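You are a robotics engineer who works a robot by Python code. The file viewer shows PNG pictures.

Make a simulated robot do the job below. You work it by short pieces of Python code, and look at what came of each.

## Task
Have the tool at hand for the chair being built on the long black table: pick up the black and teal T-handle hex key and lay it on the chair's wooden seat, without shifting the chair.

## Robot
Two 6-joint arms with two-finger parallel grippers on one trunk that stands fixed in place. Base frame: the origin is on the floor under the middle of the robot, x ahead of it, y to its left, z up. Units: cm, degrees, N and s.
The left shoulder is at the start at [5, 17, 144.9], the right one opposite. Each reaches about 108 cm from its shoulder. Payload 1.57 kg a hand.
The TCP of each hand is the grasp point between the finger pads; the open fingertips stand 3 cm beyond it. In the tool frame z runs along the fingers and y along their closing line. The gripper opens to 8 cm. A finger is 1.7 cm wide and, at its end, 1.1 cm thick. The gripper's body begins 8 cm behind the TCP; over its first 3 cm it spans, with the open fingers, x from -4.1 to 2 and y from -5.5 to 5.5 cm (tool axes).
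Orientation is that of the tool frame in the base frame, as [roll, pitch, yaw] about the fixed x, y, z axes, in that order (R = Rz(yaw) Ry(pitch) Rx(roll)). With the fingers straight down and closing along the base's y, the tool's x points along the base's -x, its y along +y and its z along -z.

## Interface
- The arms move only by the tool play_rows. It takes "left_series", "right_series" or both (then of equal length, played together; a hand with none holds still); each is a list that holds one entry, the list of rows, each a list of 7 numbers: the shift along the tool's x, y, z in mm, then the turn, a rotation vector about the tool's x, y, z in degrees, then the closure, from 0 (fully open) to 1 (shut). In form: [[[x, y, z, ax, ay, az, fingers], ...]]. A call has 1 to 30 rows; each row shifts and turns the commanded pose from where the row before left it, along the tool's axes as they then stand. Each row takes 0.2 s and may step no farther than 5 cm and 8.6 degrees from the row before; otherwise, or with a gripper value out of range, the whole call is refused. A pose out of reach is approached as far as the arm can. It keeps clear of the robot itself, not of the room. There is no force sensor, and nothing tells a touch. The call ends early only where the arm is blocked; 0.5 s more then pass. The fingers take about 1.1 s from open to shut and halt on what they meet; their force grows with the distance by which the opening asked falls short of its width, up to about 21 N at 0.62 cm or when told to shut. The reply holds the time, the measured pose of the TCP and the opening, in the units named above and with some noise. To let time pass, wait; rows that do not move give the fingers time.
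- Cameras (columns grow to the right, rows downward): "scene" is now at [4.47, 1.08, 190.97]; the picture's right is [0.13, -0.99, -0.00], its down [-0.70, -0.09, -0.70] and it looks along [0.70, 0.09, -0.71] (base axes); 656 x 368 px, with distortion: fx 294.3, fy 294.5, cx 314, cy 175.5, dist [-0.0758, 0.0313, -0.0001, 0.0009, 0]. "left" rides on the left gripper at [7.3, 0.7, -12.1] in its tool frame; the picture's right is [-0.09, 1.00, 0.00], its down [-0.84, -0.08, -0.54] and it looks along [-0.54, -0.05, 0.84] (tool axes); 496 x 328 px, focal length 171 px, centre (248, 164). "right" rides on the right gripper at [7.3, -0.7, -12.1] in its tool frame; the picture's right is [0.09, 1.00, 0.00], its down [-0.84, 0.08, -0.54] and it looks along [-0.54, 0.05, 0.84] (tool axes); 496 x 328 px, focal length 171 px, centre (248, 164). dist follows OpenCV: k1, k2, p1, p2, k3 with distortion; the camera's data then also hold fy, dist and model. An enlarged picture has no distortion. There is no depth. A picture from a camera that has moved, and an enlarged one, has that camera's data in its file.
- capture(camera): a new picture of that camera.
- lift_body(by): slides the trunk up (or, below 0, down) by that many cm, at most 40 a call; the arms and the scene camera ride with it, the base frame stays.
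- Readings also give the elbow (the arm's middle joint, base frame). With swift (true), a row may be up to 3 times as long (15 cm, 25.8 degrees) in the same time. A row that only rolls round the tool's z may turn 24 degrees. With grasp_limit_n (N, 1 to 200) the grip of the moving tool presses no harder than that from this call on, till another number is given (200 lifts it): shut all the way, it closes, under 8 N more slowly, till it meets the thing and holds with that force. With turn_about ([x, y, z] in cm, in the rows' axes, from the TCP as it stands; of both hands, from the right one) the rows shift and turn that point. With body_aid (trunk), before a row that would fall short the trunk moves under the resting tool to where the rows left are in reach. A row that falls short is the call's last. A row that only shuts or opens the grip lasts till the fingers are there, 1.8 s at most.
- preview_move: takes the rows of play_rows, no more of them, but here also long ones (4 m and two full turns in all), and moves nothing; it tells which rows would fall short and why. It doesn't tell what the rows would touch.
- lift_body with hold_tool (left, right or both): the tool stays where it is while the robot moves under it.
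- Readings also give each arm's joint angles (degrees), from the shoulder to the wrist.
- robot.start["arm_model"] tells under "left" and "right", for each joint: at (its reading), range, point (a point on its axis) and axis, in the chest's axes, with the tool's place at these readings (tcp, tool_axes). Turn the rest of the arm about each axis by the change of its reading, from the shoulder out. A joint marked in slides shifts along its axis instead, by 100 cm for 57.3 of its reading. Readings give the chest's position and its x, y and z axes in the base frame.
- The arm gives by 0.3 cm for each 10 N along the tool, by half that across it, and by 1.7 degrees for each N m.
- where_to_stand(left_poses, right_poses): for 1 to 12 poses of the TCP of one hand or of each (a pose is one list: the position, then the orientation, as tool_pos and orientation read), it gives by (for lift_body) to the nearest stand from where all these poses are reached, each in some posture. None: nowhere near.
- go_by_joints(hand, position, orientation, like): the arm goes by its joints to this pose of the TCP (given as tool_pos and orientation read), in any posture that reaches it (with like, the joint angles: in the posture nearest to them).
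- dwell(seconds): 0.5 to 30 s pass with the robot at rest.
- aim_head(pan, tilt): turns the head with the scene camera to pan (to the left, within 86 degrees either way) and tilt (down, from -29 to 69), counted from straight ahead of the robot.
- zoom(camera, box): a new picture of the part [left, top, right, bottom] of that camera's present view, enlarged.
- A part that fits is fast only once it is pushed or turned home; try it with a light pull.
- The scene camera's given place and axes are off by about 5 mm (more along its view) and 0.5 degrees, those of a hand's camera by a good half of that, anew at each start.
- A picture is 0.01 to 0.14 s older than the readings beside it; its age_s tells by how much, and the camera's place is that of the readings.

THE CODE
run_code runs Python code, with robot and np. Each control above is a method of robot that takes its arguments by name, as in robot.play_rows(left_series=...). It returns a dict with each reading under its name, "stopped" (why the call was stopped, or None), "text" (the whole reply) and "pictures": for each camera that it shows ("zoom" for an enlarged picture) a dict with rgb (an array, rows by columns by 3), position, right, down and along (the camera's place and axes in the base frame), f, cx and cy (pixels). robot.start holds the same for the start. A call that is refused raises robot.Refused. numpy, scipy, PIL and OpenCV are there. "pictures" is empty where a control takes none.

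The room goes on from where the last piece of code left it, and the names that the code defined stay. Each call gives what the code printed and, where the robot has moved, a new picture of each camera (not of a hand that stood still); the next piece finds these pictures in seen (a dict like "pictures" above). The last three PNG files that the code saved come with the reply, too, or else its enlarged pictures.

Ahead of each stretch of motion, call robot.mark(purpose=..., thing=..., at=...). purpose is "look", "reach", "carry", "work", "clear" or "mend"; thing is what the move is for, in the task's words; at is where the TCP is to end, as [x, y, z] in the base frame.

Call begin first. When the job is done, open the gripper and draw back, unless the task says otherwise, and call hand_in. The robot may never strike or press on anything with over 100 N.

Request:
begin()

```text
The code runs in /workdir/runs/start0.
t: 0.0
left_tool_pos: [79.4, 17.03, 122.76]
left_orientation: [179.9, 0.0, -179.8]
left_gripper_width: 7.99
left_joint angles: [0.0, 0.0, 9.1, 10.5, -0.1, -89.9, 0.1]
left_elbow: [69.43, 16.96, 145.05]
right_tool_pos: [79.42, -17.03, 122.77]
right_orientation: [179.9, -0.2, -180.0]
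right_gripper_width: 8.0
right_joint angles: [0.0, 0.0, 8.5, 11.1, 0.0, -90.0, 0.0]
right_elbow: [69.37, -17.05, 144.89]
trunk travel left (down, up): [-95.4, 1.6]
chest position: [0.08, 0.01, 144.81]
chest axes: [[1.0, 0.0, -0.0009], [0.0, 1.0, 0.0], [0.0009, 0.0, 1.0]]
head pan, tilt: [7.5, 45.2]
at 0 s; pictures: scene, right, left
```

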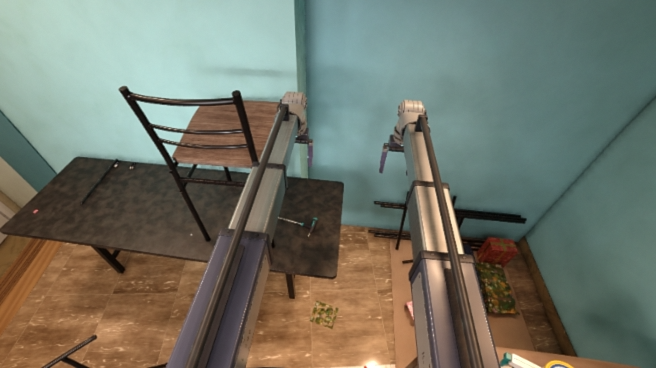

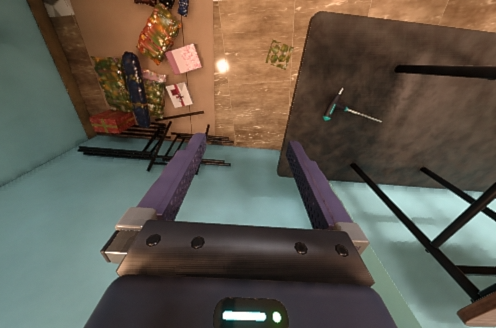

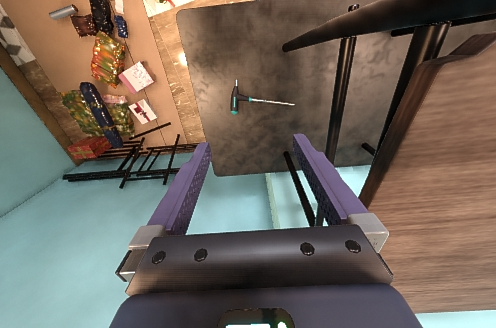

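```python
import numpy as np
from PIL import Image
S=robot.start
print(S.keys())
for k,v in S['pictures'].items():
    print(k,{a:b for a,b in v.items() if a!='rgb'})
print(S['arm_model'])
z1=robot.zoom(camera='scene',box=[260,190,350,260])
z2=robot.zoom(camera='left',box=[215,65,315,135])
z3=robot.zoom(camera='right',box=[305,70,405,140])
for z in (z1,z2,z3): print({a:b for a,b in z['pictures']['zoom'].items() if a!='rgb'}, z['pictures']['zoom']['rgb'].shape)
```

```text
dict_keys(['stopped', 'text', 't', 'left_tool_pos', 'left_orientation', 'left_gripper_width', 'left_joint angles', 'left_elbow', 'right_tool_pos', 'right_orientation', 'right_gripper_width', 'right_joint angles', 'right_elbow', 'trunk travel left (down, up)', 'chest position', 'chest axes', 'head pan, tilt', 'pictures', 'arm_model'])
scene {'position': array([  4.47,   1.08, 190.97]), 'right': array([ 1.297e-01, -9.916e-01, -1.000e-04]), 'down': array([-0.7044, -0.0921, -0.7038]), 'along': array([ 0.6978,  0.0914, -0.7104]), 'f': 294.3, 'cx': 314.0, 'cy': 175.5, 'fy': 294.5, 'dist': array([-0.0758,  0.0313, -0.0001,  0.0009,  0.    ]), 'model': 'radial', 'age_s': 0.049}
right {'position': array([ 72.17, -17.69, 135.  ]), 'right': array([-9.110e-02,  9.959e-01, -1.000e-04]), 'down': array([0.838 , 0.0766, 0.5403]), 'along': array([ 0.538 ,  0.0491, -0.8415]), 'f': 171.3, 'cx': 248.0, 'cy': 164.0, 'age_s': 0.028}
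left {'position': array([ 72.06,  17.51, 134.91]), 'right': array([9.100e-02, 9.958e-01, 5.000e-04]), 'down': array([ 0.837 , -0.0768,  0.5419]), 'along': array([ 0.5396, -0.0489, -0.8404]), 'f': 171.3, 'cx': 248.0, 'cy': 164.0, 'age_s': 0.042}
{'left': {'at': [-0.01, 0.0, 9.12, 10.5, -0.05, -89.95, 0.06], 'range': [[-107.0, 107.0], [0.0, 0.0], [0.0, 14.0], [0.0, 14.0], [-164.0, 164.0], [-115.0, 115.0], [-172.0, 172.0]], 'point': [[4.88, 17.0, -10.93], [4.87, 17.0, 0.07], [48.79, 16.99, 0.11], [69.11, 16.99, 0.13], [69.11, 16.99, 0.13], [79.11, 16.98, 0.14], [79.12, 16.99, -6.36]], 'axis': [[-0.0009, 0.0, 1.0], [0.0, 0.0, 0.0], [1.0, -0.0002, 0.0009], [1.0, -0.0002, 0.0009], [-1.0, 0.0002, -0.0009], [-0.0002, -1.0, -0.0009], [-0.0018, -0.0009, 1.0]], 'slides': [False, False, True, True, False, False, False], 'tcp': [79.15, 17.0, -21.86], 'tool_axes': [[-1.0, -0.0009, -0.0018], [-0.0009, 1.0, 0.0009], [0.0018, 0.0009, -1.0]]}, 'right': {'at': [0.0, 0.0, 8.52, 11.11, 0.0, -90.0, 0.0], 'range': [[-107.0, 107.0], [0.0, 0.0], [0.0, 14.0], [0.0, 14.0], [-164.0, 164.0], [-115.0, 115.0], [-172.0, 172.0]], 'point': [[4.88, -17.0, -10.93], [4.87, -17.0, 0.07], [47.73, -17.0, 0.11], [69.12, -17.0, 0.13], [69.12, -17.0, 0.13], [79.12, -17.0, 0.14], [79.13, -17.0, -6.36]], 'axis': [[0.0009, 0.0, -1.0], [0.0, 0.0, 0.0], [1.0, 0.0, 0.0009], [1.0, 0.0, 0.0009], [1.0, 0.0, 0.0009], [0.0, -1.0, 0.0001], [0.0009, -0.0001, -1.0]], 'slides': [False, False, True, True, False, False, False], 'tcp': [79.14, -17.0, -21.86], 'tool_axes': [[-1.0, 0.0, -0.0009], [0.0, 1.0, -0.0001], [0.0009, -0.0001, -1.0]]}}
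{'position': array([  4.47,   1.08, 190.97]), 'right': array([ 1.297e-01, -9.916e-01, -1.000e-04]), 'down': array([-0.7044, -0.0921, -0.7038]), 'along': array([ 0.6978,  0.0914, -0.7104]), 'f': 1552.5, 'cx': 376.2, 'cy': -76.7, 'age_s': 0.049} (373, 656, 3)
{'position': array([ 72.06,  17.51, 134.91]), 'right': array([9.100e-02, 9.958e-01, 5.000e-04]), 'down': array([ 0.837 , -0.0768,  0.5419]), 'along': array([ 0.5396, -0.0489, -0.8404]), 'f': 802.9, 'cx': 168.3, 'cy': 463.9, 'age_s': 0.042} (328, 496, 3)
{'position': array([ 72.17, -17.69, 135.  ]), 'right': array([-9.110e-02,  9.959e-01, -1.000e-04]), 'down': array([0.838 , 0.0766, 0.5403]), 'along': array([ 0.538 ,  0.0491, -0.8415]), 'f': 802.9, 'cx': -253.4, 'cy': 440.5, 'age_s': 0.028} (328, 496, 3)
at 0 s; pictures: 002_zoom.png, 003_zoom.png, 004_zoom.png
```

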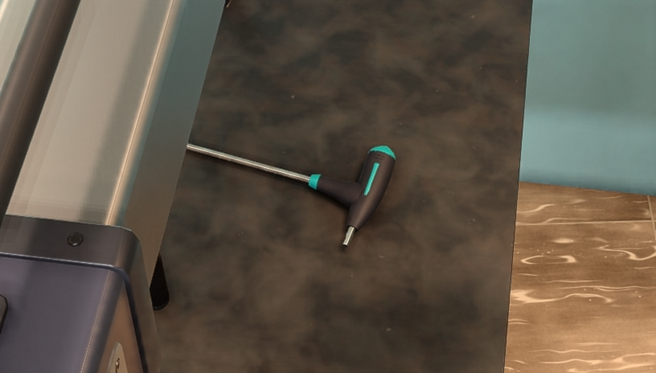

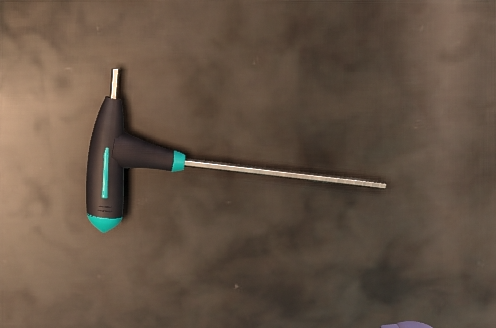

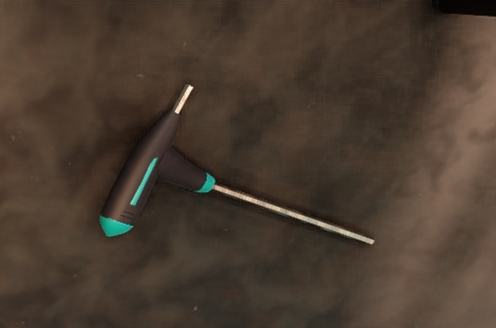

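```python
import cv2
def ray(p,u,v):
    if 'dist' in p and p.get('dist') is not None:
        K=np.array([[p['f'],0,p['cx']],[0,p.get('fy',p['f']),p['cy']],[0,0,1]])
        x,y=cv2.undistortPoints(np.array([[[u,v]]],float),K,np.array(p['dist'],float))[0,0]
    else:
        x=(u-p['cx'])/p['f'];y=(v-p['cy'])/p['f']
    d=np.array(p['along'])+x*np.array(p['right'])+y*np.array(p['down'])
    return np.array(p['position'],float),d/np.linalg.norm(d)
def tri(obs):
    A=np.zeros((3,3));b=np.zeros(3);rs=[]
    for p,u,v in obs:
        o,d=ray(p,u,v);M=np.eye(3)-np.outer(d,d);A+=M;b+=M@o;rs.append((o,M))
    X=np.linalg.solve(A,b)
    return X.round(2),[round(float(np.linalg.norm(M@(X-o))),2) for o,M in rs]
def onz(p,u,v,z):
    o,d=ray(p,u,v);return (o+d*(z-o[2])/d[2]).round(2)
def proj(p,X):
    X=np.array(X,float)-p['position']
    c=np.array([X@p['right'],X@p['down'],X@p['along']])
    if 'dist' in p:
        K=np.array([[p['f'],0,p['cx']],[0,p.get('fy',p['f']),p['cy']],[0,0,1]])
        return cv2.projectPoints(c[None],np.zeros(3),np.zeros(3),K,np.array(p['dist'],float))[0][0,0]
    return np.array([p['cx']+p['f']*c[0]/c[2],p['cy']+p['f']*c[1]/c[2]])
Z1,Z2,Z3=[z['pictures']['zoom'] for z in (z1,z2,z3)]
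print('short tip',tri([(Z1,345,244),(Z2,116,69),(Z3,190,86)]),tri([(Z2,116,69),(Z3,190,86)]))
print('cap',tri([(Z1,385,146),(Z2,104,233),(Z3,109,236)]),tri([(Z2,104,233),(Z3,109,236)]))
print('collar',tri([(Z1,310,180),(Z2,185,162),(Z3,214,186)]),tri([(Z2,185,162),(Z3,214,186)]))
print('long tip',tri([(Z2,386,185),(Z3,374,242)]))
print('stripe a',tri([(Z1,377,164),(Z2,105,198),(Z3,133,205)]),tri([(Z2,105,198),(Z3,133,205)]))
print('stripe b',tri([(Z1,366,196),(Z2,107,148),(Z3,156,158)]),tri([(Z2,107,148),(Z3,156,158)]))
c1=robot.zoom(camera='scene',box=[100,70,330,250])
c2=robot.zoom(camera='left',box=[250,0,496,328])
c3=robot.zoom(camera='right',box=[330,130,496,328])
```

```text
short tip (array([78.63, 13.47, 75.5 ]), [0.06, 0.05, 0.03]) (array([78.63, 13.43, 75.53]), [0.02, 0.02])
cap (array([89.31, 11.28, 75.82]), [0.1, 0.1, 0.01]) (array([89.29, 11.2 , 75.95]), [0.03, 0.03])
collar (array([84.92, 17.62, 75.65]), [0.12, 0.07, 0.13]) (array([84.91, 17.55, 75.96]), [0.05, 0.05])
long tip (array([88.03, 31.91, 75.14]), [0.07, 0.07])
stripe a (array([86.6 , 11.74, 76.73]), [0.06, 0.05, 0.05]) (array([86.59, 11.71, 76.89]), [0.01, 0.01])
stripe b (array([83.3 , 12.31, 76.44]), [0.09, 0.07, 0.08]) (array([83.3 , 12.27, 76.67]), [0.0, 0.0])
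at 0 s; pictures: 005_zoom.png, 006_zoom.png, 007_zoom.png
```

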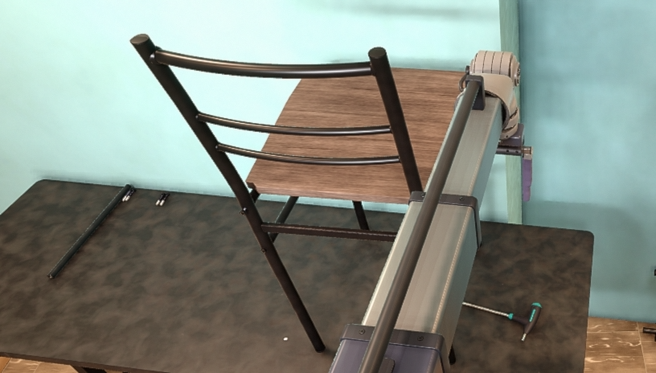

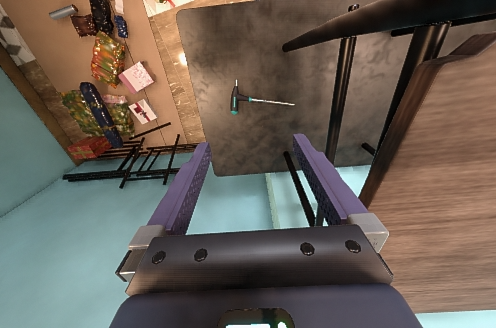

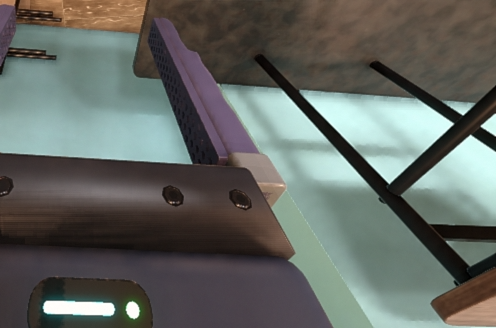

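```python
P=S['pictures']
for k in P:
    im=Image.fromarray(P[k]['rgb']); im.resize((im.width*2,im.height*2),Image.LANCZOS).save(f'{k}_big.png')
```

```text
at 0 s; pictures: scene_big.png, right_big.png, left_big.png
```

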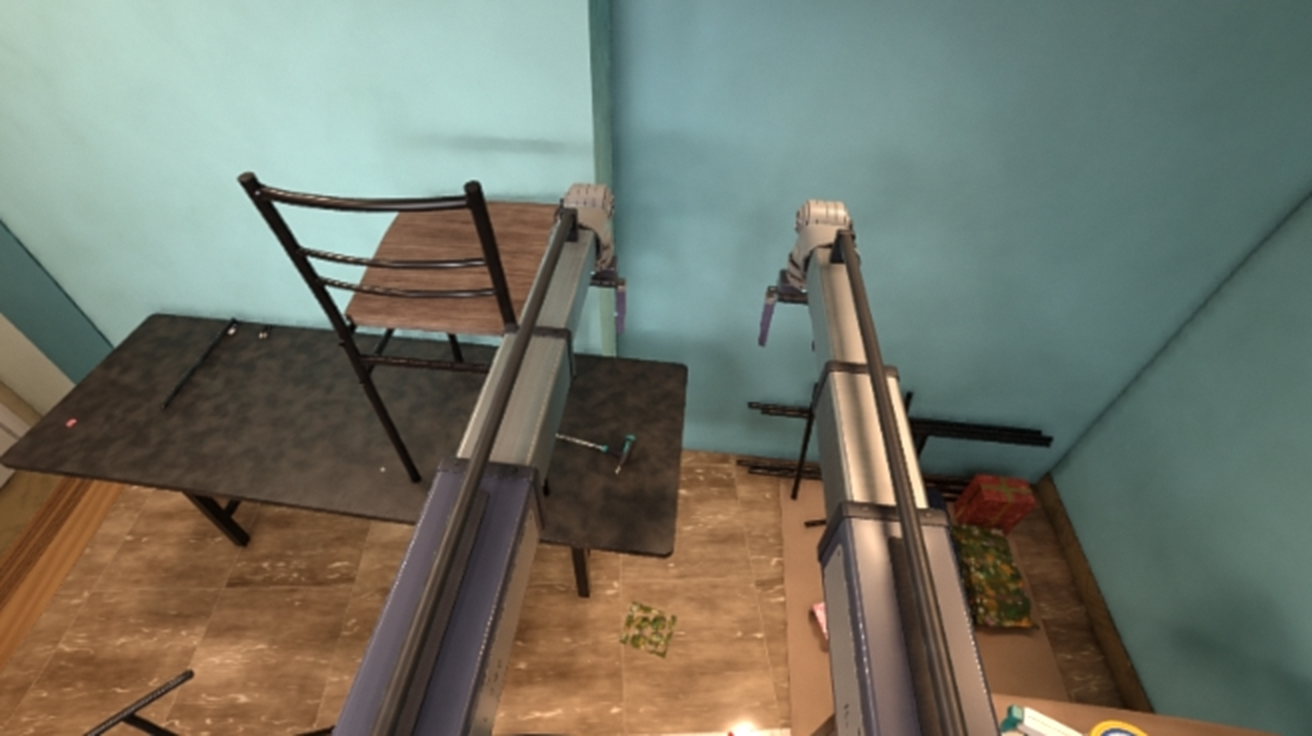

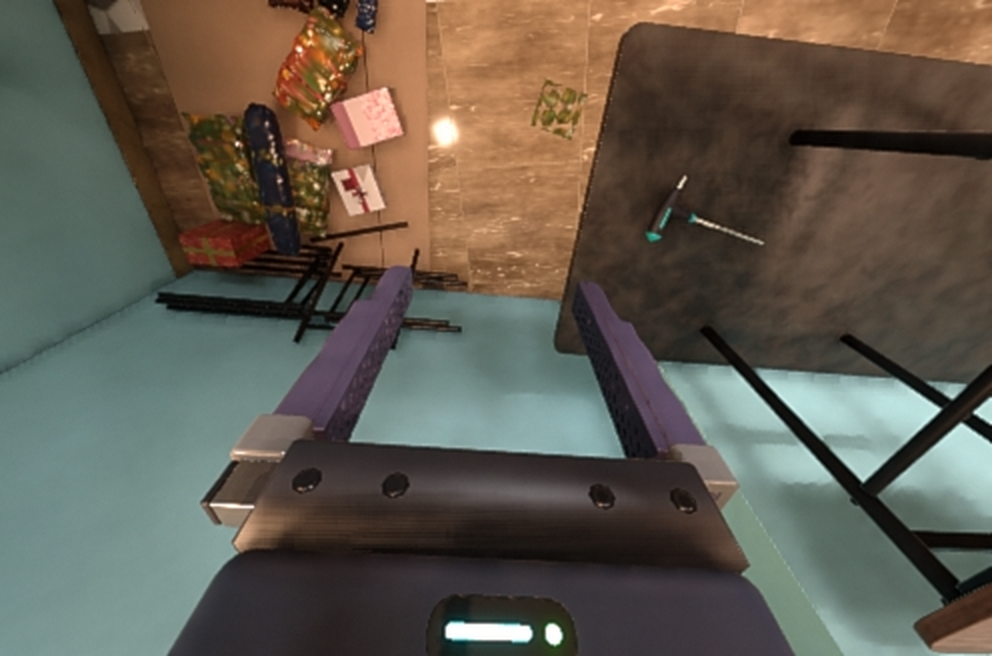

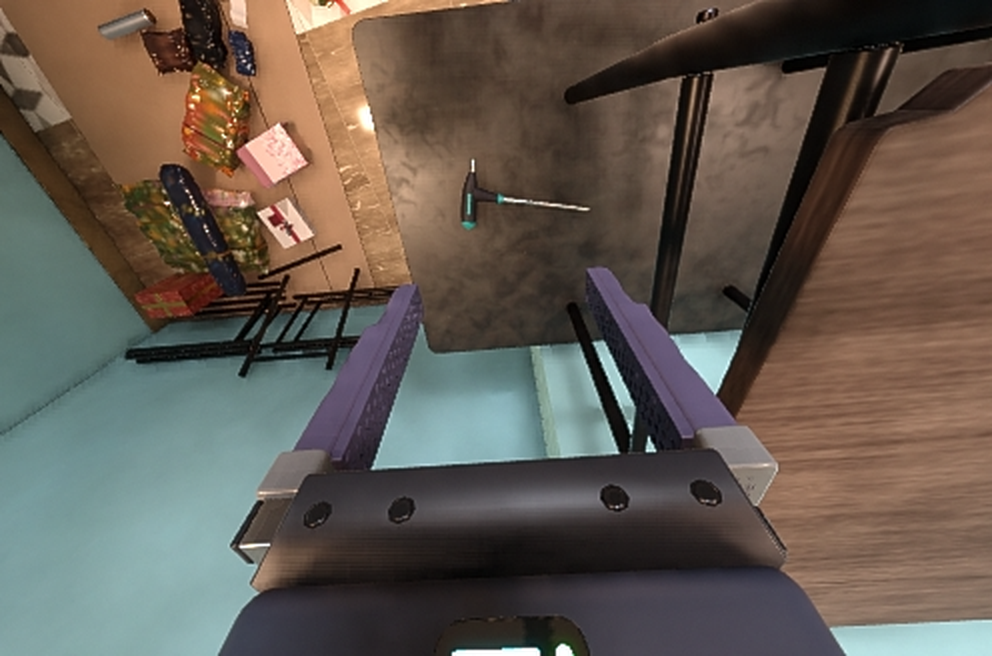

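```python
d1=robot.zoom(camera='scene',box=[160,75,320,185])
d2=robot.zoom(camera='left',box=[330,0,496,110])
d3=robot.zoom(camera='right',box=[396,230,496,328])
```

```text
at 0 s; pictures: 008_zoom.png, 009_zoom.png, 010_zoom.png
```

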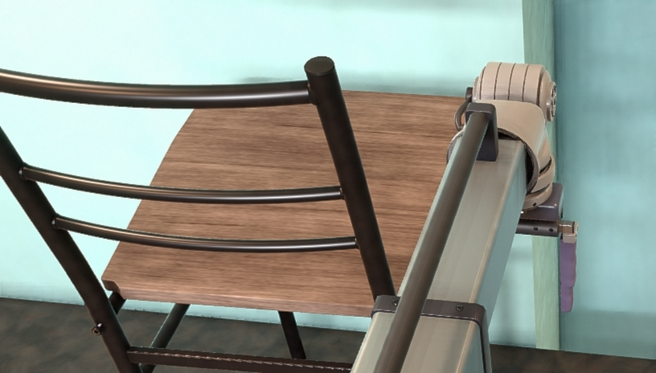

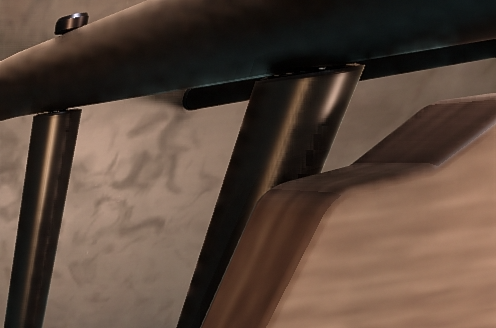

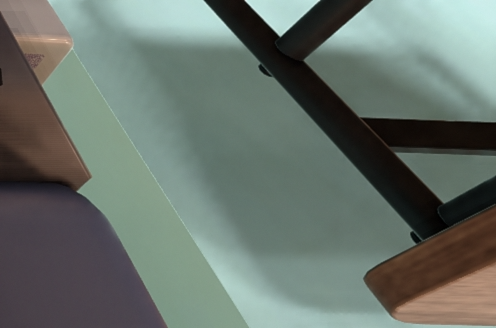

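```python
Sc,Lc,Rc=P['scene'],P['left'],P['right']
D1,D2,D3=[z['pictures']['zoom'] for z in (d1,d2,d3)]
C1=c1['pictures']['zoom']
print('rear right foot',tri([(Lc,566/2,98/2),(Rc,791/2,138/2)]))
print('front right foot',tri([(Lc,571/2,305/2),(Rc,704/2,329/2)]))
print('front left foot',tri([(Lc,726/2,288/2),(Rc,843/2,337/2)]))
print('rear left foot',tri([(Lc,783/2,66/2),(Sc,416/2,482/2)]))
print('table corner near',tri([(Lc,355/2,22/2),(Rc,628/2,26/2),(Sc,671/2,554/2)]))
print('table corner far',tri([(Lc,431/2,349/2),(Rc,557/2,348/2),(Sc,686/2,366/2)]))
for z in (118,120,122,124):
    print('z',z)
    print(' scene: rear edge',onz(D1,122,289,z),onz(D1,370,306,z),' left',onz(D1,104,275,z),onz(D1,193,110,z),'front',onz(D1,345,91,z),onz(D1,465,98,z))
    print(' left cam: rear',onz(D2,436,166,z),onz(D2,338,196,z),'right edge',onz(Lc,735/2,420/2,z),onz(Lc,800/2,270/2,z),'front',onz(Lc,835/2,626/2,z),onz(Lc,990/2,621/2,z))
    print(' right cam corner',onz(D3,395,319,z),onz(D3,364,276,z),onz(D3,495,326,z))
for z in (150,155,160,165):
    print(z,onz(D1,319,65,z),onz(C1,140,40,z))
```

```text
rear right foot (array([71.89, 27.77, 74.96]), [0.01, 0.01])
front right foot (array([107.11,  29.59,  74.19]), [0.16, 0.16])
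front left foot (array([106.05,  59.66,  74.47]), [0.29, 0.29])
rear left foot (array([70.94, 59.43, 73.16]), [0.31, 0.31])
table corner near (array([61.03, -0.59, 73.85]), [0.31, 0.23, 0.12])
table corner far (array([114.62,  -0.45,  74.98]), [0.04, 0.17, 0.18])
z 118
 scene: rear edge [ 77.61  62.14 118.  ] [ 78.51  33.93 118.  ]  left [ 79.58  65.24 118.  ] [113.74  69.25 118.  ] front [121.27  49.91 118.  ] [121.65  32.65 118.  ]
 left cam: rear [ 73.94  36.45 118.  ] [ 74.46  34.1  118.  ] right edge [ 92.22  32.73 118.  ] [ 80.75  32.9  118.  ] front [134.35  57.41 118.  ] [134.38  76.9  118.  ]
 right cam corner [134.    53.13 118.  ] [124.66  42.74 118.  ] [134.95  63.65 118.  ]
z 120
 scene: rear edge [ 75.61  60.46 120.  ] [ 76.48  33.03 120.  ]  left [ 77.52  63.48 120.  ] [110.75  67.38 120.  ] front [118.07  48.57 120.  ] [118.44  31.78 120.  ]
 left cam: rear [ 73.72  34.21 120.  ] [ 74.17  32.13 120.  ] right edge [ 89.83  30.93 120.  ] [ 79.72  31.08 120.  ] front [126.99  52.69 120.  ] [127.01  69.87 120.  ]
 right cam corner [126.73  44.8  120.  ] [118.48  35.63 120.  ] [127.57  54.08 120.  ]
z 122
 scene: rear edge [ 73.6   58.79 122.  ] [ 74.45  32.13 122.  ]  left [ 75.46  61.72 122.  ] [107.75  65.51 122.  ] front [114.86  47.23 122.  ] [115.23  30.92 122.  ]
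 left cam: rear [ 73.5   31.97 122.  ] [ 73.89  30.17 122.  ] right edge [ 87.45  29.13 122.  ] [ 78.69  29.26 122.  ] front [119.62  47.97 122.  ] [119.64  62.85 122.  ]
 right cam corner [119.45  36.47 122.  ] [112.31  28.52 122.  ] [120.18  44.51 122.  ]
z 124
 scene: rear edge [ 71.6   57.12 124.  ] [ 72.42  31.23 124.  ]  left [ 73.41  59.96 124.  ] [104.76  63.64 124.  ] front [111.66  45.89 124.  ] [112.01  30.05 124.  ]
 left cam: rear [ 73.27  29.73 124.  ] [ 73.61  28.21 124.  ] right edge [ 85.06  27.33 124.  ] [ 77.66  27.44 124.  ] front [112.25  43.25 124.  ] [112.27  55.82 124.  ]
 right cam corner [112.18  28.13 124.  ] [106.13  21.41 124.  ] [112.79  34.94 124.  ]
150 [ 73.7   31.83 150.  ] [ 72.62  65.95 150.  ]
155 [ 65.25  28.08 155.  ] [ 64.31  58.04 155.  ]
160 [ 56.8   24.32 160.  ] [ 55.99  50.12 160.  ]
165 [ 48.35  20.57 165.  ] [ 47.67  42.2  165.  ]
at 0 s; pictures: none, as the robot has not moved
```

```python
from scipy.spatial.transform import Rotation as Rot, Slerp
def Rm(o): return Rot.from_euler('xyz',o,degrees=True).as_matrix()
def eul(R): return Rot.from_matrix(R).as_euler('xyz',degrees=True)
def Raz(az,T):
    a,t=np.radians([az,T])
    z=np.array([np.sin(t)*np.cos(a),np.sin(t)*np.sin(a),-np.cos(t)])
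    x=np.array([np.cos(t)*np.cos(a),np.cos(t)*np.sin(a),np.sin(t)])
    return np.c_[x,np.cross(z,x),z]
def rows_from(p0,R0,poses,g):
    rows=[];p=np.array(p0,float);R=R0
    gs=g if hasattr(g,'__len__') else [g]*len(poses)
    for (q,Q),gg in zip(poses,gs):
        rows.append([*(R.T@(q-p)*10),*Rot.from_matrix(R.T@Q).as_rotvec(degrees=True),gg]);p=q;R=Q
    return [[float(round(v,3)) for v in r] for r in rows]
# key outline
for n,(u,v) in dict(hl=(87,195),hr=(124,195),n0a=(128,133),n0b=(128,168),n1a=(150,142),n1b=(150,170),n2a=(173,151),n2b=(173,172),col=(185,162)).items():
    print(n,onz(Z2,u,v,75.8))
L=21.9
Rg=Raz(78,50); pg=np.array([84.0,14.3,77.8])
Rp=Raz(85,50); pp=np.array([91,37.5,126])
print(eul(Rg),eul(Rp),pg-L*Rg[:,2],pp-L*Rp[:,2])
print(robot.where_to_stand(left_poses=[[*pg,*eul(Rg)]])['text'])
print(robot.where_to_stand(left_poses=[[*pp,*eul(Rp)]])['text'])
p0=np.array(S['left_tool_pos']);R0=Rm(S['left_orientation'])
print(robot.preview_move(left_series=[[[0,0,20,0,0,0,0]]*15])['text'])
w0=p0-L*R0[:,2]; w1=pg-L*Rg[:,2]; w1[2]=w0[2]
sl=Slerp([0,1],Rot.from_matrix([R0,Rg]))
N=18;poses=[]
for i in range(1,N+1):
    s=i/N;Q=sl(s).as_matrix();w=w0+(w1-w0)*s;poses.append((w+L*Q[:,2],Q))
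    print(i,poses[-1][0].round(1),(poses[-1][0]+Q@[7.3,.7,-12.1]).round(1))
print(robot.preview_move(left_series=[rows_from(p0,R0,poses,0)])['text'])
e1=robot.zoom(camera='scene',box=[360,90,500,290])
```

```text
hl [86.52 10.34 75.8 ]
hr [86.77 12.99 75.8 ]
n0a [82.62 13.77 75.8 ]
n0b [84.94 13.5  75.8 ]
n1a [83.35 15.23 75.8 ]
n1b [85.21 15.04 75.8 ]
n2a [84.09 16.77 75.8 ]
n2b [85.5  16.65 75.8 ]
col [84.9  17.55 75.8 ]
[180. -50.  78.] [180. -50.  85.] [80.51199586 -2.1097693  91.87704865] [ 89.53784272  20.78746586 140.07704865]
by: None
by: None
left hand would fall short: row 1, 2, 3, 4, 5, 6, 7, 8, 9, 10, 11, 12, 13, 14, 15 (row 1: the arm can't take that pose from this posture; short by 2.0 cm and 0.0 degrees; the last pose is in reach with the trunk moved by -30.0 cm; with body_aid the robot looks for a place from which the rows are in reach)
1 [ 78.7  16.9 122.8] [ 71.9  17.7 135.2]
2 [ 78.2  16.9 122.9] [ 71.9  17.8 135.5]
3 [ 77.7  16.9 123.1] [ 72.   17.8 135.9]
4 [ 77.4  17.  123.3] [ 72.1  17.8 136.4]
5 [ 77.1  17.  123.6] [ 72.4  17.7 136.9]
6 [ 77.   17.1 123.9] [ 72.8  17.6 137.4]
7 [ 77.   17.2 124.3] [ 73.3  17.5 138. ]
8 [ 77.1  17.2 124.8] [ 73.9  17.3 138.6]
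9 [ 77.4  17.3 125.3] [ 74.6  17.  139.1]
10 [ 77.7  17.2 125.8] [ 75.4  16.6 139.7]
11 [ 78.2  17.2 126.3] [ 76.3  16.1 140.3]
12 [ 78.7  17.  126.9] [ 77.2  15.5 140.9]
13 [ 79.4  16.8 127.5] [ 78.2  14.9 141.5]
14 [ 80.2  16.5 128.2] [ 79.3  14.1 142.1]
15 [ 81.   16.1 128.8] [ 80.4  13.1 142.6]
16 [ 81.9  15.6 129.4] [ 81.5  12.1 143.1]
17 [ 82.9  15.  130. ] [ 82.6  10.9 143.5]
18 [ 84.   14.3 130.6] [ 83.7   9.7 144. ]
every row is in reach
at 0 s; pictures: scene, 015_zoom.png
```

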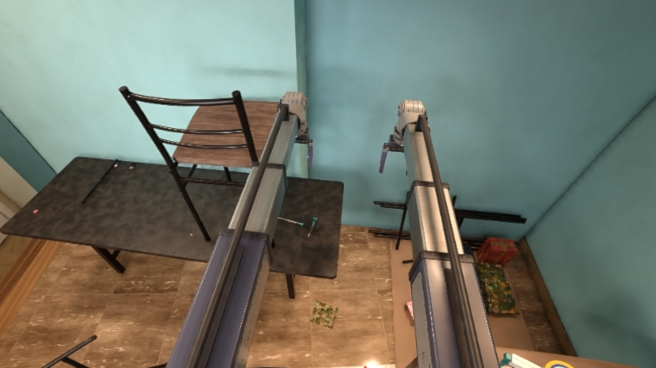

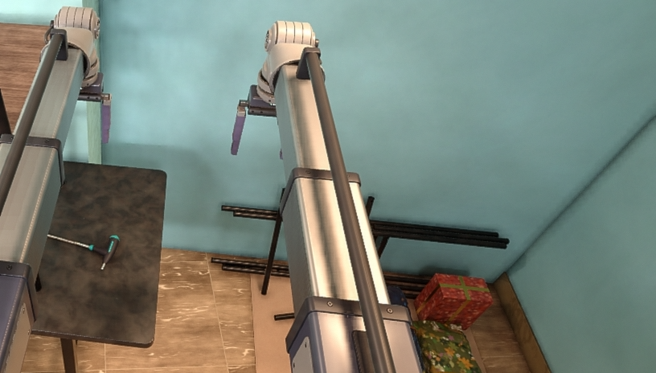

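```python
E1=e1['pictures']['zoom']
for z in (148,149,150):
    print(z,'left collar2',onz(D1,374,303,z),onz(D1,484,312,z),'right collar2',onz(E1,291,173,z),onz(E1,360,176,z),'right collar1',onz(E1,310,303,z),onz(E1,405,310,z))
# post: assume y=28.2 plane
def ony(p,u,v,y):
    o,d=ray(p,u,v);return (o+d*(y-o[1])/d[1]).round(2)
for y in (27.5,28.2,29):
    print(y,[ony(D1,u,v,y) for u,v in ((319,66),(337,130),(355,192),(370,245),(383,292))])
print('post in left cam',[ony(Lc,u/2,v/2,28.0) for u,v in ((700,50),(850,22),(980,0))])
print('stretcher', [ony(Lc,u/2,v/2,28.6) for u,v in ((696,78),(662,310))])
print('wood table right',onz(Sc,500,350,75),onz(Sc,500,350,60),onz(Sc,340,366,0))
print('frames right',tri([(Sc,796/2,498/2),(Rc,406/2,226/2),(Lc,340/2,246/2)]))
print('wall', onz(Sc,686/2,450/2,0), onz(Sc,1050/2,474/2,0))
f1=robot.zoom(camera='scene',box=[280,280,600,368])
```

```text
148 left collar2 [ 48.38  20.25 148.  ] [ 48.47  13.02 148.  ] right collar2 [ 47.08 -13.28 148.  ] [ 47.6  -20.76 148.  ] right collar1 [ 30.96 -13.3  148.  ] [ 31.35 -21.56 148.  ]
149 left collar2 [ 47.35  19.8  149.  ] [ 47.45  12.74 149.  ] right collar2 [ 46.08 -12.94 149.  ] [ 46.59 -20.26 149.  ] right collar1 [ 30.34 -12.96 149.  ] [ 30.72 -21.04 149.  ]
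150 left collar2 [ 46.33  19.36 150.  ] [ 46.42  12.47 150.  ] right collar2 [ 45.09 -12.61 150.  ] [ 45.59 -19.75 150.  ] right collar1 [ 29.73 -12.63 150.  ] [ 30.1  -20.51 150.  ]
27.5 [array([ 63.92,  27.5 , 155.71]), array([ 64.72,  27.5 , 149.9 ]), array([ 65.73,  27.5 , 143.38]), array([ 66.63,  27.5 , 137.08]), array([ 67.47,  27.5 , 130.83])]
28.2 [array([ 65.49,  28.2 , 154.77]), array([ 66.32,  28.2 , 148.81]), array([ 67.35,  28.2 , 142.12]), array([ 68.28,  28.2 , 135.65]), array([ 69.13,  28.2 , 129.23])]
29 [array([ 67.29,  29.  , 153.71]), array([ 68.15,  29.  , 147.57]), array([ 69.21,  29.  , 140.68]), array([ 70.16,  29.  , 134.02]), array([ 71.04,  29.  , 127.41])]
post in left cam [array([ 70.58,  28.  , 112.77]), array([ 70.92,  28.  , 121.67]), array([ 71.08,  28.  , 124.95])]
stretcher [array([ 71.72,  28.6 , 111.63]), array([ 85.74,  28.6 , 112.9 ])]
wood table right [ 39.75 -61.46  75.  ] [ 44.31 -69.55  60.  ] [43.49 -8.57  0.  ]
frames right (array([107.65, -40.84,  23.19]), [2.12, 3.13, 2.53])
wall [140.81  -4.     0.  ] [ 146.57 -145.71    0.  ]
at 0 s; pictures: 017_zoom.png
```

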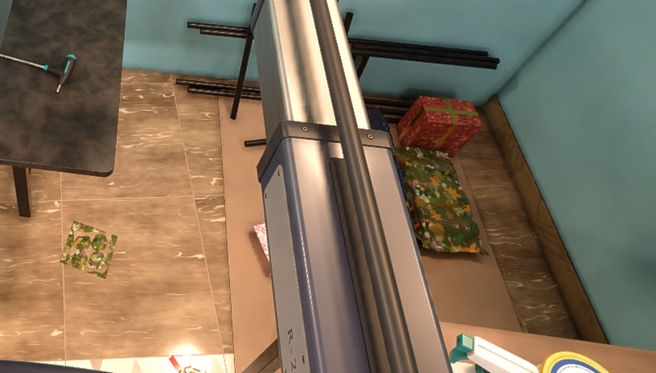

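```python
def prof(N,k=3):
    v=np.minimum(1,np.minimum(np.arange(1,N+1),np.arange(N,0,-1))/k);return np.cumsum(v)/v.sum()
def show(r):
    print(r['text'])
ss=prof(17)
poses=[]
for s in ss:
    Q=sl(s).as_matrix();w=w0+(w1-w0)*s;poses.append((w+L*Q[:,2],Q))
rows=rows_from(p0,R0,poses,list(0.3*ss))
print(max(np.linalg.norm(r[3:6]) for r in rows), robot.preview_move(left_series=[rows])['text'])
robot.mark(purpose='reach',thing='T-handle hex key',at=[84.0,14.3,77.8])
r=robot.play_rows(left_series=[rows]);show(r)
if r['stopped'] is None:
    r=robot.lift_body(by=-40);show(r)
```

```text
7.371555466792609 every row is in reach
t: 5.5
left_tool_pos: [83.78, 14.34, 130.67]
left_orientation: [-179.8, -49.9, 77.8]
left_gripper_width: 5.58
left_joint angles: [-14.3, 0.0, 10.1, 11.4, -50.0, -91.7, -88.6]
left_elbow: [70.75, 0.2, 144.87]
right_tool_pos: [79.43, -17.07, 122.76]
right_orientation: [179.9, -0.2, -180.0]
right_gripper_width: 8.0
right_joint angles: [0.0, 0.0, 8.5, 11.1, 0.0, -90.1, 0.0]
right_elbow: [69.37, -17.05, 144.89]
left joints allow a turn about the tool's z of: [80.0, -260.0]
trunk travel left (down, up): [-95.4, 1.6]
chest position: [0.09, -0.02, 144.81]
chest axes: [[1.0, 0.0, -0.001], [0.0, 1.0, 0.0002], [0.001, -0.0002, 1.0]]
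head pan, tilt: [7.5, 45.2]
t: 10.3
left_tool_pos: [83.75, 14.33, 90.58]
left_orientation: [-179.8, -49.9, 77.8]
left_gripper_width: 5.58
left_joint angles: [-14.2, 0.0, 10.1, 11.4, -49.9, -91.7, -88.6]
left_elbow: [70.86, 0.35, 104.86]
right_tool_pos: [79.38, -17.03, 82.73]
right_orientation: [179.9, -0.2, -180.0]
right_gripper_width: 8.0
right_joint angles: [0.0, 0.0, 8.5, 11.1, 0.0, -90.1, 0.0]
right_elbow: [69.41, -16.94, 104.98]
trunk travel left (down, up): [-55.4, 41.6]
chest position: [0.15, -0.04, 104.85]
chest axes: [[1.0, 0.0, -0.001], [0.0, 1.0, 0.0002], [0.001, -0.0002, 1.0]]
head pan, tilt: [7.5, 45.2]
at 10 s; pictures: scene, right, left
```

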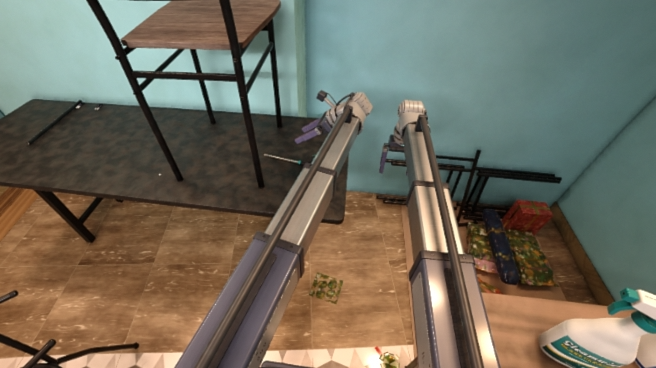

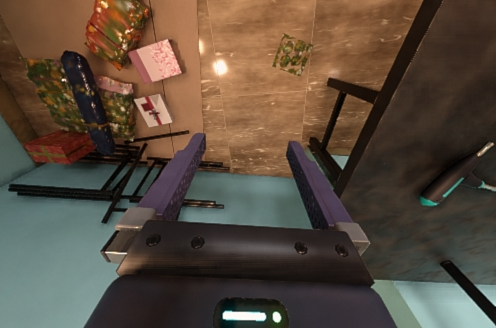

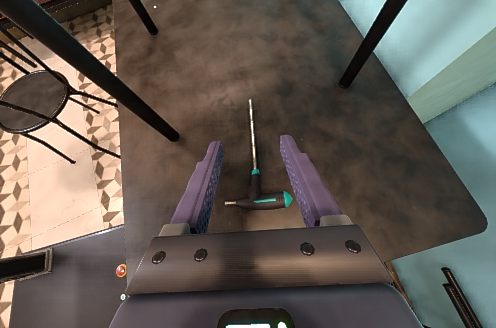

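```python
P2=dict(seen)
g1=robot.zoom(camera='left',box=[205,150,310,220])['pictures']['zoom']
g2=robot.zoom(camera='right',box=[400,135,496,215])['pictures']['zoom']
g3=robot.zoom(camera='left',box=[170,85,340,200])['pictures']['zoom']
print({a:b for a,b in g1.items() if a!='rgb'})
```

```text
{'position': array([ 83.61,   9.77, 104.07]), 'right': array([ 0.9611, -0.2663, -0.0731]), 'down': array([-0.2759, -0.9153, -0.2934]), 'along': array([ 0.0113,  0.3022, -0.9532]), 'f': 802.9, 'cx': 203.5, 'cy': 65.6, 'age_s': 0.041}
at 10 s; pictures: 022_zoom.png, 023_zoom.png, 024_zoom.png
```

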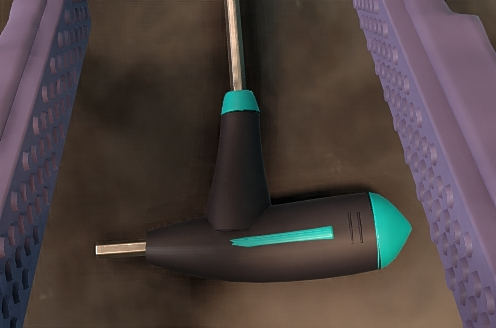

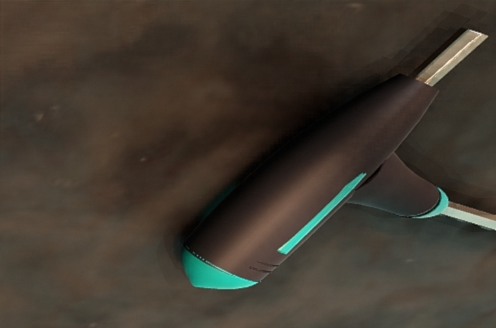

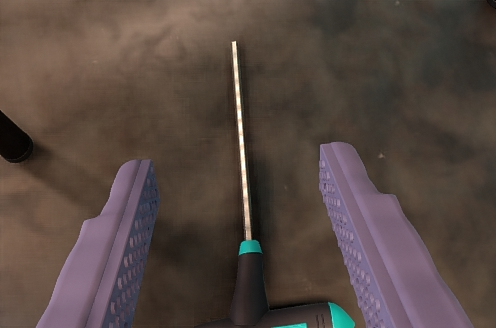

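```python
print('short tip',tri([(g1,96,249),(g2,478,34)]),tri([(g1,96,249),(g2,478,34),(Z2,116,69),(Z3,190,86),(Z1,345,244)]))
print('short base',tri([(g1,146,247),(g2,425,82)]))
print('cap',tri([(g1,412,229),(g2,194,287)]))
print('collar',tri([(g1,238,91),(g2,446,208)]))
print('stripe a',tri([(g1,332,232),(g2,282,252)]))
print('stripe b',tri([(g1,232,242),(g2,364,176)]))
print('long tip',tri([(g3,234,41),(Z2,386,185),(Z3,374,242)]),tri([(g3,234,41),(Z3,374,242)]), tri([(g3,234,41),(P2['scene'],264.5,154.5)]))
for n,(u,v) in dict(htop=(340,195),hbot=(340,276),n0a=(209,200),n0b=(269,200),n1a=(217,150),n1b=(263,150),n2a=(221,113),n2b=(259,111),col=(238,91),cap=(412,229),st=(96,249)).items():
    print(n,onz(g1,u,v,75.8))
pc=np.array(r['left_tool_pos']);Rc_=Rm(r['left_orientation'])
for sy in (-1,1):
    for sx in (-.6,.6):
        print(sy,sx,proj(g3,pc+Rc_@[sx,sy*2.79,3]).round(1))
```

```text
short tip (array([78.58, 13.38, 75.58]), [0.06, 0.06]) (array([78.61, 13.44, 75.54]), [0.1, 0.06, 0.01, 0.05, 0.09])
short base (array([80.28, 12.96, 75.68]), [0.03, 0.03])
cap (array([89.22, 11.02, 76.01]), [0.04, 0.04])
collar (array([84.86, 17.41, 75.95]), [0.03, 0.03])
stripe a (array([86.5 , 11.6 , 76.91]), [0.04, 0.04])
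stripe b (array([83.25, 12.21, 76.73]), [0.06, 0.06])
long tip (array([88.01, 31.91, 75.13]), [0.05, 0.05, 0.09]) (array([87.8 , 30.97, 76.31]), [0.0, 0.0]) (array([87.91, 31.63, 75.23]), [0.14, 0.14])
htop [87.24 12.82 75.8 ]
hbot [86.39 10.23 75.8 ]
n0a [82.81 13.92 75.8 ]
n0b [84.83 13.34 75.8 ]
n1a [83.57 15.55 75.8 ]
n1b [85.14 15.09 75.8 ]
n2a [84.07 16.82 75.8 ]
n2b [85.41 16.5  75.8 ]
col [84.89 17.43 75.8 ]
cap [89.22 11.05 75.8 ]
st [78.56 13.37 75.8 ]
-1 -0.6 [148.1 192.6]
-1 0.6 [141.7 161.7]
1 -0.6 [307.  179.5]
1 0.6 [306.8 147.5]
at 10 s; pictures: none, as the robot has not moved
```

```python
S2=P2['scene']
print('side table edge',[(z,onz(Sc,500,348,z)[0],onz(S2,500,295,z)[0]) for z in (65,70,75,80,85)], onz(S2,484,293,75), onz(S2,541,345,78))
robot.mark(purpose='reach',thing='T-handle hex key',at=[83.8,14.3,77.75])
r=robot.lift_body(by=-12.8);show(r)
h1=robot.zoom(camera='left',box=[190,85,320,200])['pictures']['zoom']
h2=robot.zoom(camera='scene',box=[255,100,345,165])['pictures']['zoom']
```

```text
side table edge [(65, np.float64(43.52), np.float64(46.03)), (70, np.float64(41.97), np.float64(43.61)), (75, np.float64(40.42), np.float64(41.19)), (80, np.float64(38.87), np.float64(38.78)), (85, np.float64(37.32), np.float64(36.36))] [ 41.29 -39.69  75.  ] [ 28.78 -47.99  78.  ]
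t: 12.3
left_tool_pos: [83.85, 14.26, 77.92]
left_orientation: [-179.8, -49.9, 77.8]
left_gripper_width: 5.58
left_joint angles: [-14.3, 0.0, 10.2, 11.4, -49.9, -91.7, -88.6]
left_elbow: [70.56, 0.36, 92.48]
right_tool_pos: [79.27, -16.92, 69.95]
right_orientation: [179.9, -0.2, -180.0]
right_gripper_width: 8.0
right_joint angles: [0.0, 0.0, 8.5, 11.1, 0.0, -90.1, 0.0]
right_elbow: [69.3, -17.09, 92.14]
trunk travel left (down, up): [-42.6, 54.4]
chest position: [0.02, 0.06, 92.13]
chest axes: [[1.0, 0.0, -0.0008], [0.0, 1.0, 0.0002], [0.0008, -0.0002, 1.0]]
head pan, tilt: [7.5, 45.2]
at 12 s; pictures: scene, right, left, 026_zoom.png, 027_zoom.png
```

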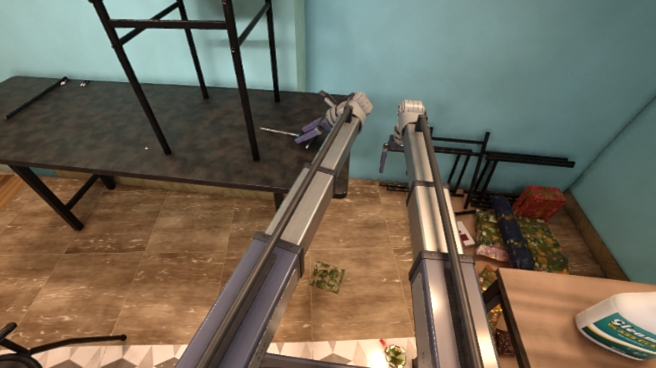

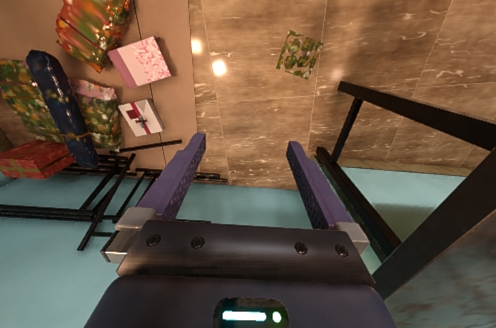

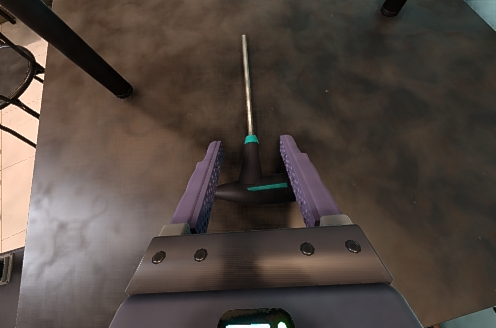

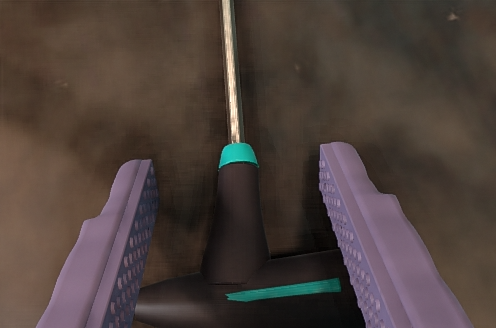

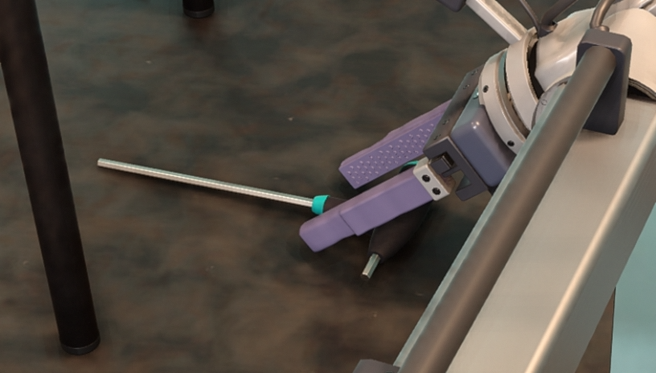

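```python
print('tip low',tri([(h1,319,186),(h2,355,188)]),'tip top',tri([(h1,321,145),(h2,340,167)]))
print('collar',tri([(h1,236,144),(h2,313,204)]),'long tip',tri([(seen['left'],244.5,35),(h2,98,162)]))
pc=np.array(r['left_tool_pos']);Rc_=Rm(r['left_orientation'])
print(pc+Rc_@[-.85,2.79,3],pc+Rc_@[.85,2.79,3])
```

```text
tip low (array([87.13, 15.2 , 75.16]), [0.04, 0.04]) tip top (array([87.37, 16.12, 76.48]), [0.07, 0.07])
collar (array([84.77, 17.44, 75.5 ]), [0.03, 0.03]) long tip (array([87.93, 31.82, 74.95]), [0.05, 0.05])
[86.93754877 15.38768683 75.33118463] [87.16895157 16.45796717 76.63155101]
at 12 s; pictures: none, as the robot has not moved
```

```python
Rn=Raz(77.8,49.0); Rcur=Raz(77.8,50.0)
pcur=np.array([83.8,14.3,77.9]); wz=(pcur-L*Rcur[:,2])[2]
pn=np.array([83.8,14.3,wz+L*Rn[2,2]])
rows=rows_from(pcur,Rcur,[(pn,Rn),(pn,Rn)],[0.35,1.0])
print(rows,robot.preview_move(left_series=[rows])['text'])
r=robot.play_rows(left_series=[rows]);show(r)
h3=robot.zoom(camera='left',box=[190,85,320,200])['pictures']['zoom']
h4=robot.zoom(camera='scene',box=[255,100,345,165])['pictures']['zoom']
```

```text
[[-2.226, -0.0, 1.868, 0.0, -1.0, -0.0, 0.35], [0.0, 0.0, 0.0, 0.0, 0.0, 0.0, 1.0]] every row is in reach
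t: 13.4
left_tool_pos: [83.89, 14.29, 77.51]
left_orientation: [-180.0, -49.3, 77.9]
left_gripper_width: 1.8
left_joint angles: [-14.1, 0.0, 10.1, 11.4, -49.1, -91.6, -88.6]
left_elbow: [70.47, 0.44, 92.19]
right_tool_pos: [79.31, -17.14, 70.03]
right_orientation: [179.9, -0.2, -180.0]
right_gripper_width: 8.0
right_joint angles: [0.0, 0.0, 8.5, 11.1, 0.0, -90.1, 0.0]
right_elbow: [69.71, -16.82, 92.76]
left joints allow a turn about the tool's z of: [80.0, -260.0]
trunk travel left (down, up): [-42.6, 54.4]
chest position: [-0.02, -0.07, 92.02]
chest axes: [[1.0, 0.0, -0.0006], [0.0, 1.0, 0.0003], [0.0006, -0.0003, 1.0]]
head pan, tilt: [7.5, 45.2]
at 13 s; pictures: scene, left, 031_zoom.png, 032_zoom.png
```

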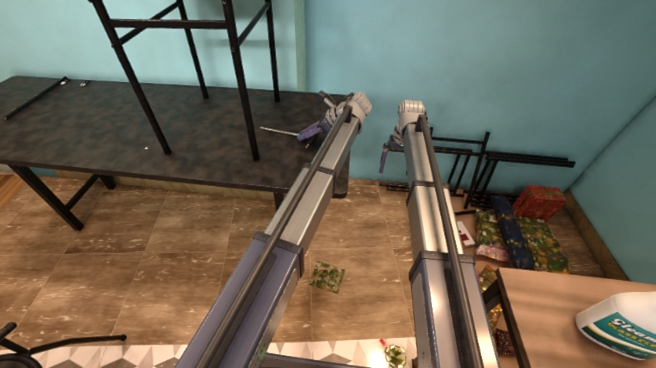

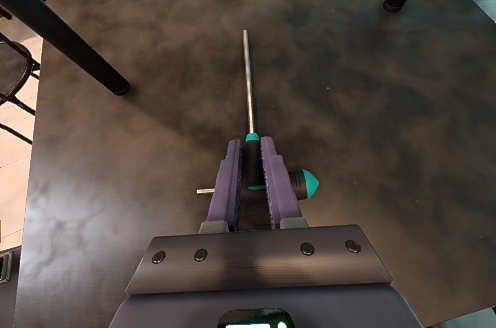

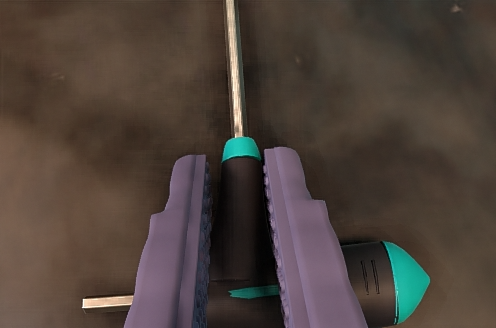

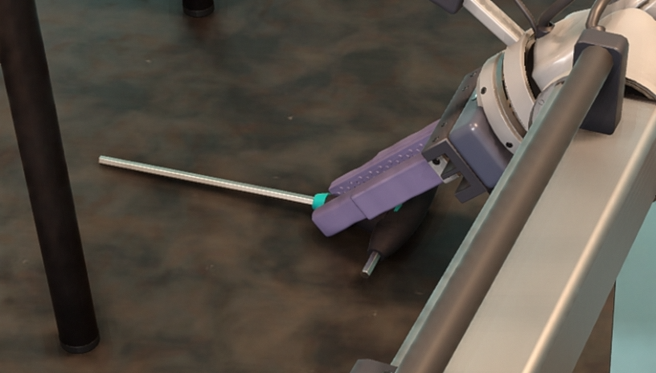

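```python
robot.mark(purpose='carry',thing='T-handle hex key',at=[92.5,37.5,125.7])
r=robot.lift_body(by=15);show(r)
def swing(wa,wb,aza,azb,T,N,g=1.0,k=3):
    Ra=Raz(aza,T);pa=wa+L*Ra[:,2];poses=[]
    for s in prof(N,k):
        Q=Raz(aza+(azb-aza)*s,T);poses.append((wa+(wb-wa)*s+L*Q[:,2],Q))
    return rows_from(pa,Ra,poses,g),poses
wa=np.array(r['left_tool_pos'])-L*Raz(77.8,49)[:,2]
wb=np.array([77.0,-1.0,wa[2]])
rows,poses=swing(wa,wb,77.8,42,49,9)
print(wa,poses[-1][0],robot.preview_move(left_series=[rows])['text'])
if r['stopped'] is None and r['left_gripper_width']>1.2:
    r=robot.play_rows(left_series=[rows]);show(r)
```

```text
t: 15.6
left_tool_pos: [83.86, 14.3, 92.41]
left_orientation: [-179.9, -49.1, 77.9]
left_gripper_width: 1.8
left_joint angles: [-14.1, 0.0, 10.1, 11.4, -49.1, -91.6, -88.6]
left_elbow: [70.7, 0.82, 106.77]
right_tool_pos: [79.26, -17.12, 84.93]
right_orientation: [179.9, -0.2, -180.0]
right_gripper_width: 8.0
right_joint angles: [0.0, 0.0, 8.5, 11.1, 0.0, -90.1, 0.0]
right_elbow: [69.25, -17.0, 107.09]
trunk travel left (down, up): [-57.6, 39.4]
chest position: [0.16, -0.13, 106.89]
chest axes: [[1.0, 0.0, -0.0011], [0.0, 1.0, 0.0002], [0.0011, -0.0002, 1.0]]
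head pan, tilt: [7.5, 45.2]
[ 80.36719422  -1.85486655 106.77769273] [89.28280157 10.05948421 92.41      ] every row is in reach
t: 18.1
left_tool_pos: [89.24, 10.14, 92.64]
left_orientation: [179.9, -49.2, 41.9]
left_gripper_width: 1.8
left_joint angles: [-14.1, 0.0, 9.1, 10.4, -43.8, -64.9, -113.7]
left_elbow: [66.81, 1.43, 107.16]
right_tool_pos: [79.38, -16.9, 84.97]
right_orientation: [179.9, -0.2, -180.0]
right_gripper_width: 8.0
right_joint angles: [0.0, 0.0, 8.5, 11.1, 0.0, -90.1, 0.0]
right_elbow: [69.36, -16.88, 107.09]
left joints allow a turn about the tool's z of: [50.0, -280.0]
trunk travel left (down, up): [-57.6, 39.4]
chest position: [0.14, 0.05, 107.07]
chest axes: [[1.0, 0.0, -0.001], [0.0, 1.0, 0.0002], [0.001, -0.0002, 1.0]]
head pan, tilt: [7.5, 45.2]
at 18 s; pictures: scene, right, left
```

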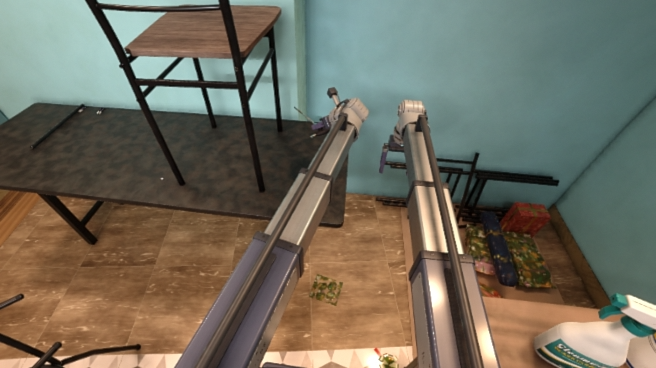

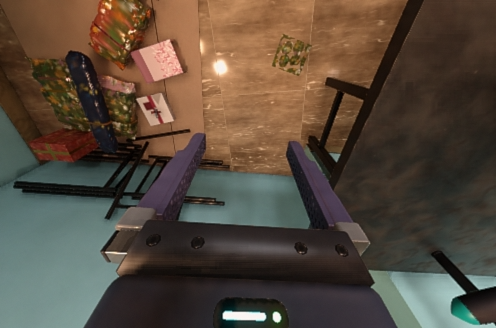

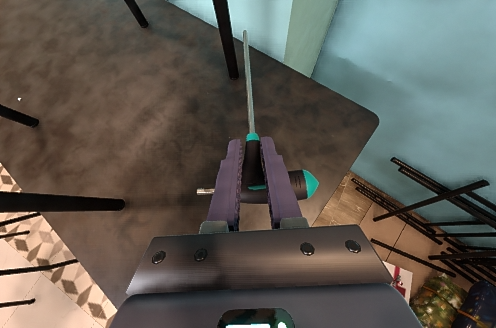

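```python
P3=dict(seen)
k1=robot.zoom(camera='scene',box=[110,0,320,118])['pictures']['zoom']
k2=robot.zoom(camera='scene',box=[110,30,170,70])['pictures']['zoom']
k3=robot.zoom(camera='scene',box=[215,0,305,70])['pictures']['zoom']
```

```text
at 18 s; pictures: 038_zoom.png, 039_zoom.png, 040_zoom.png
```

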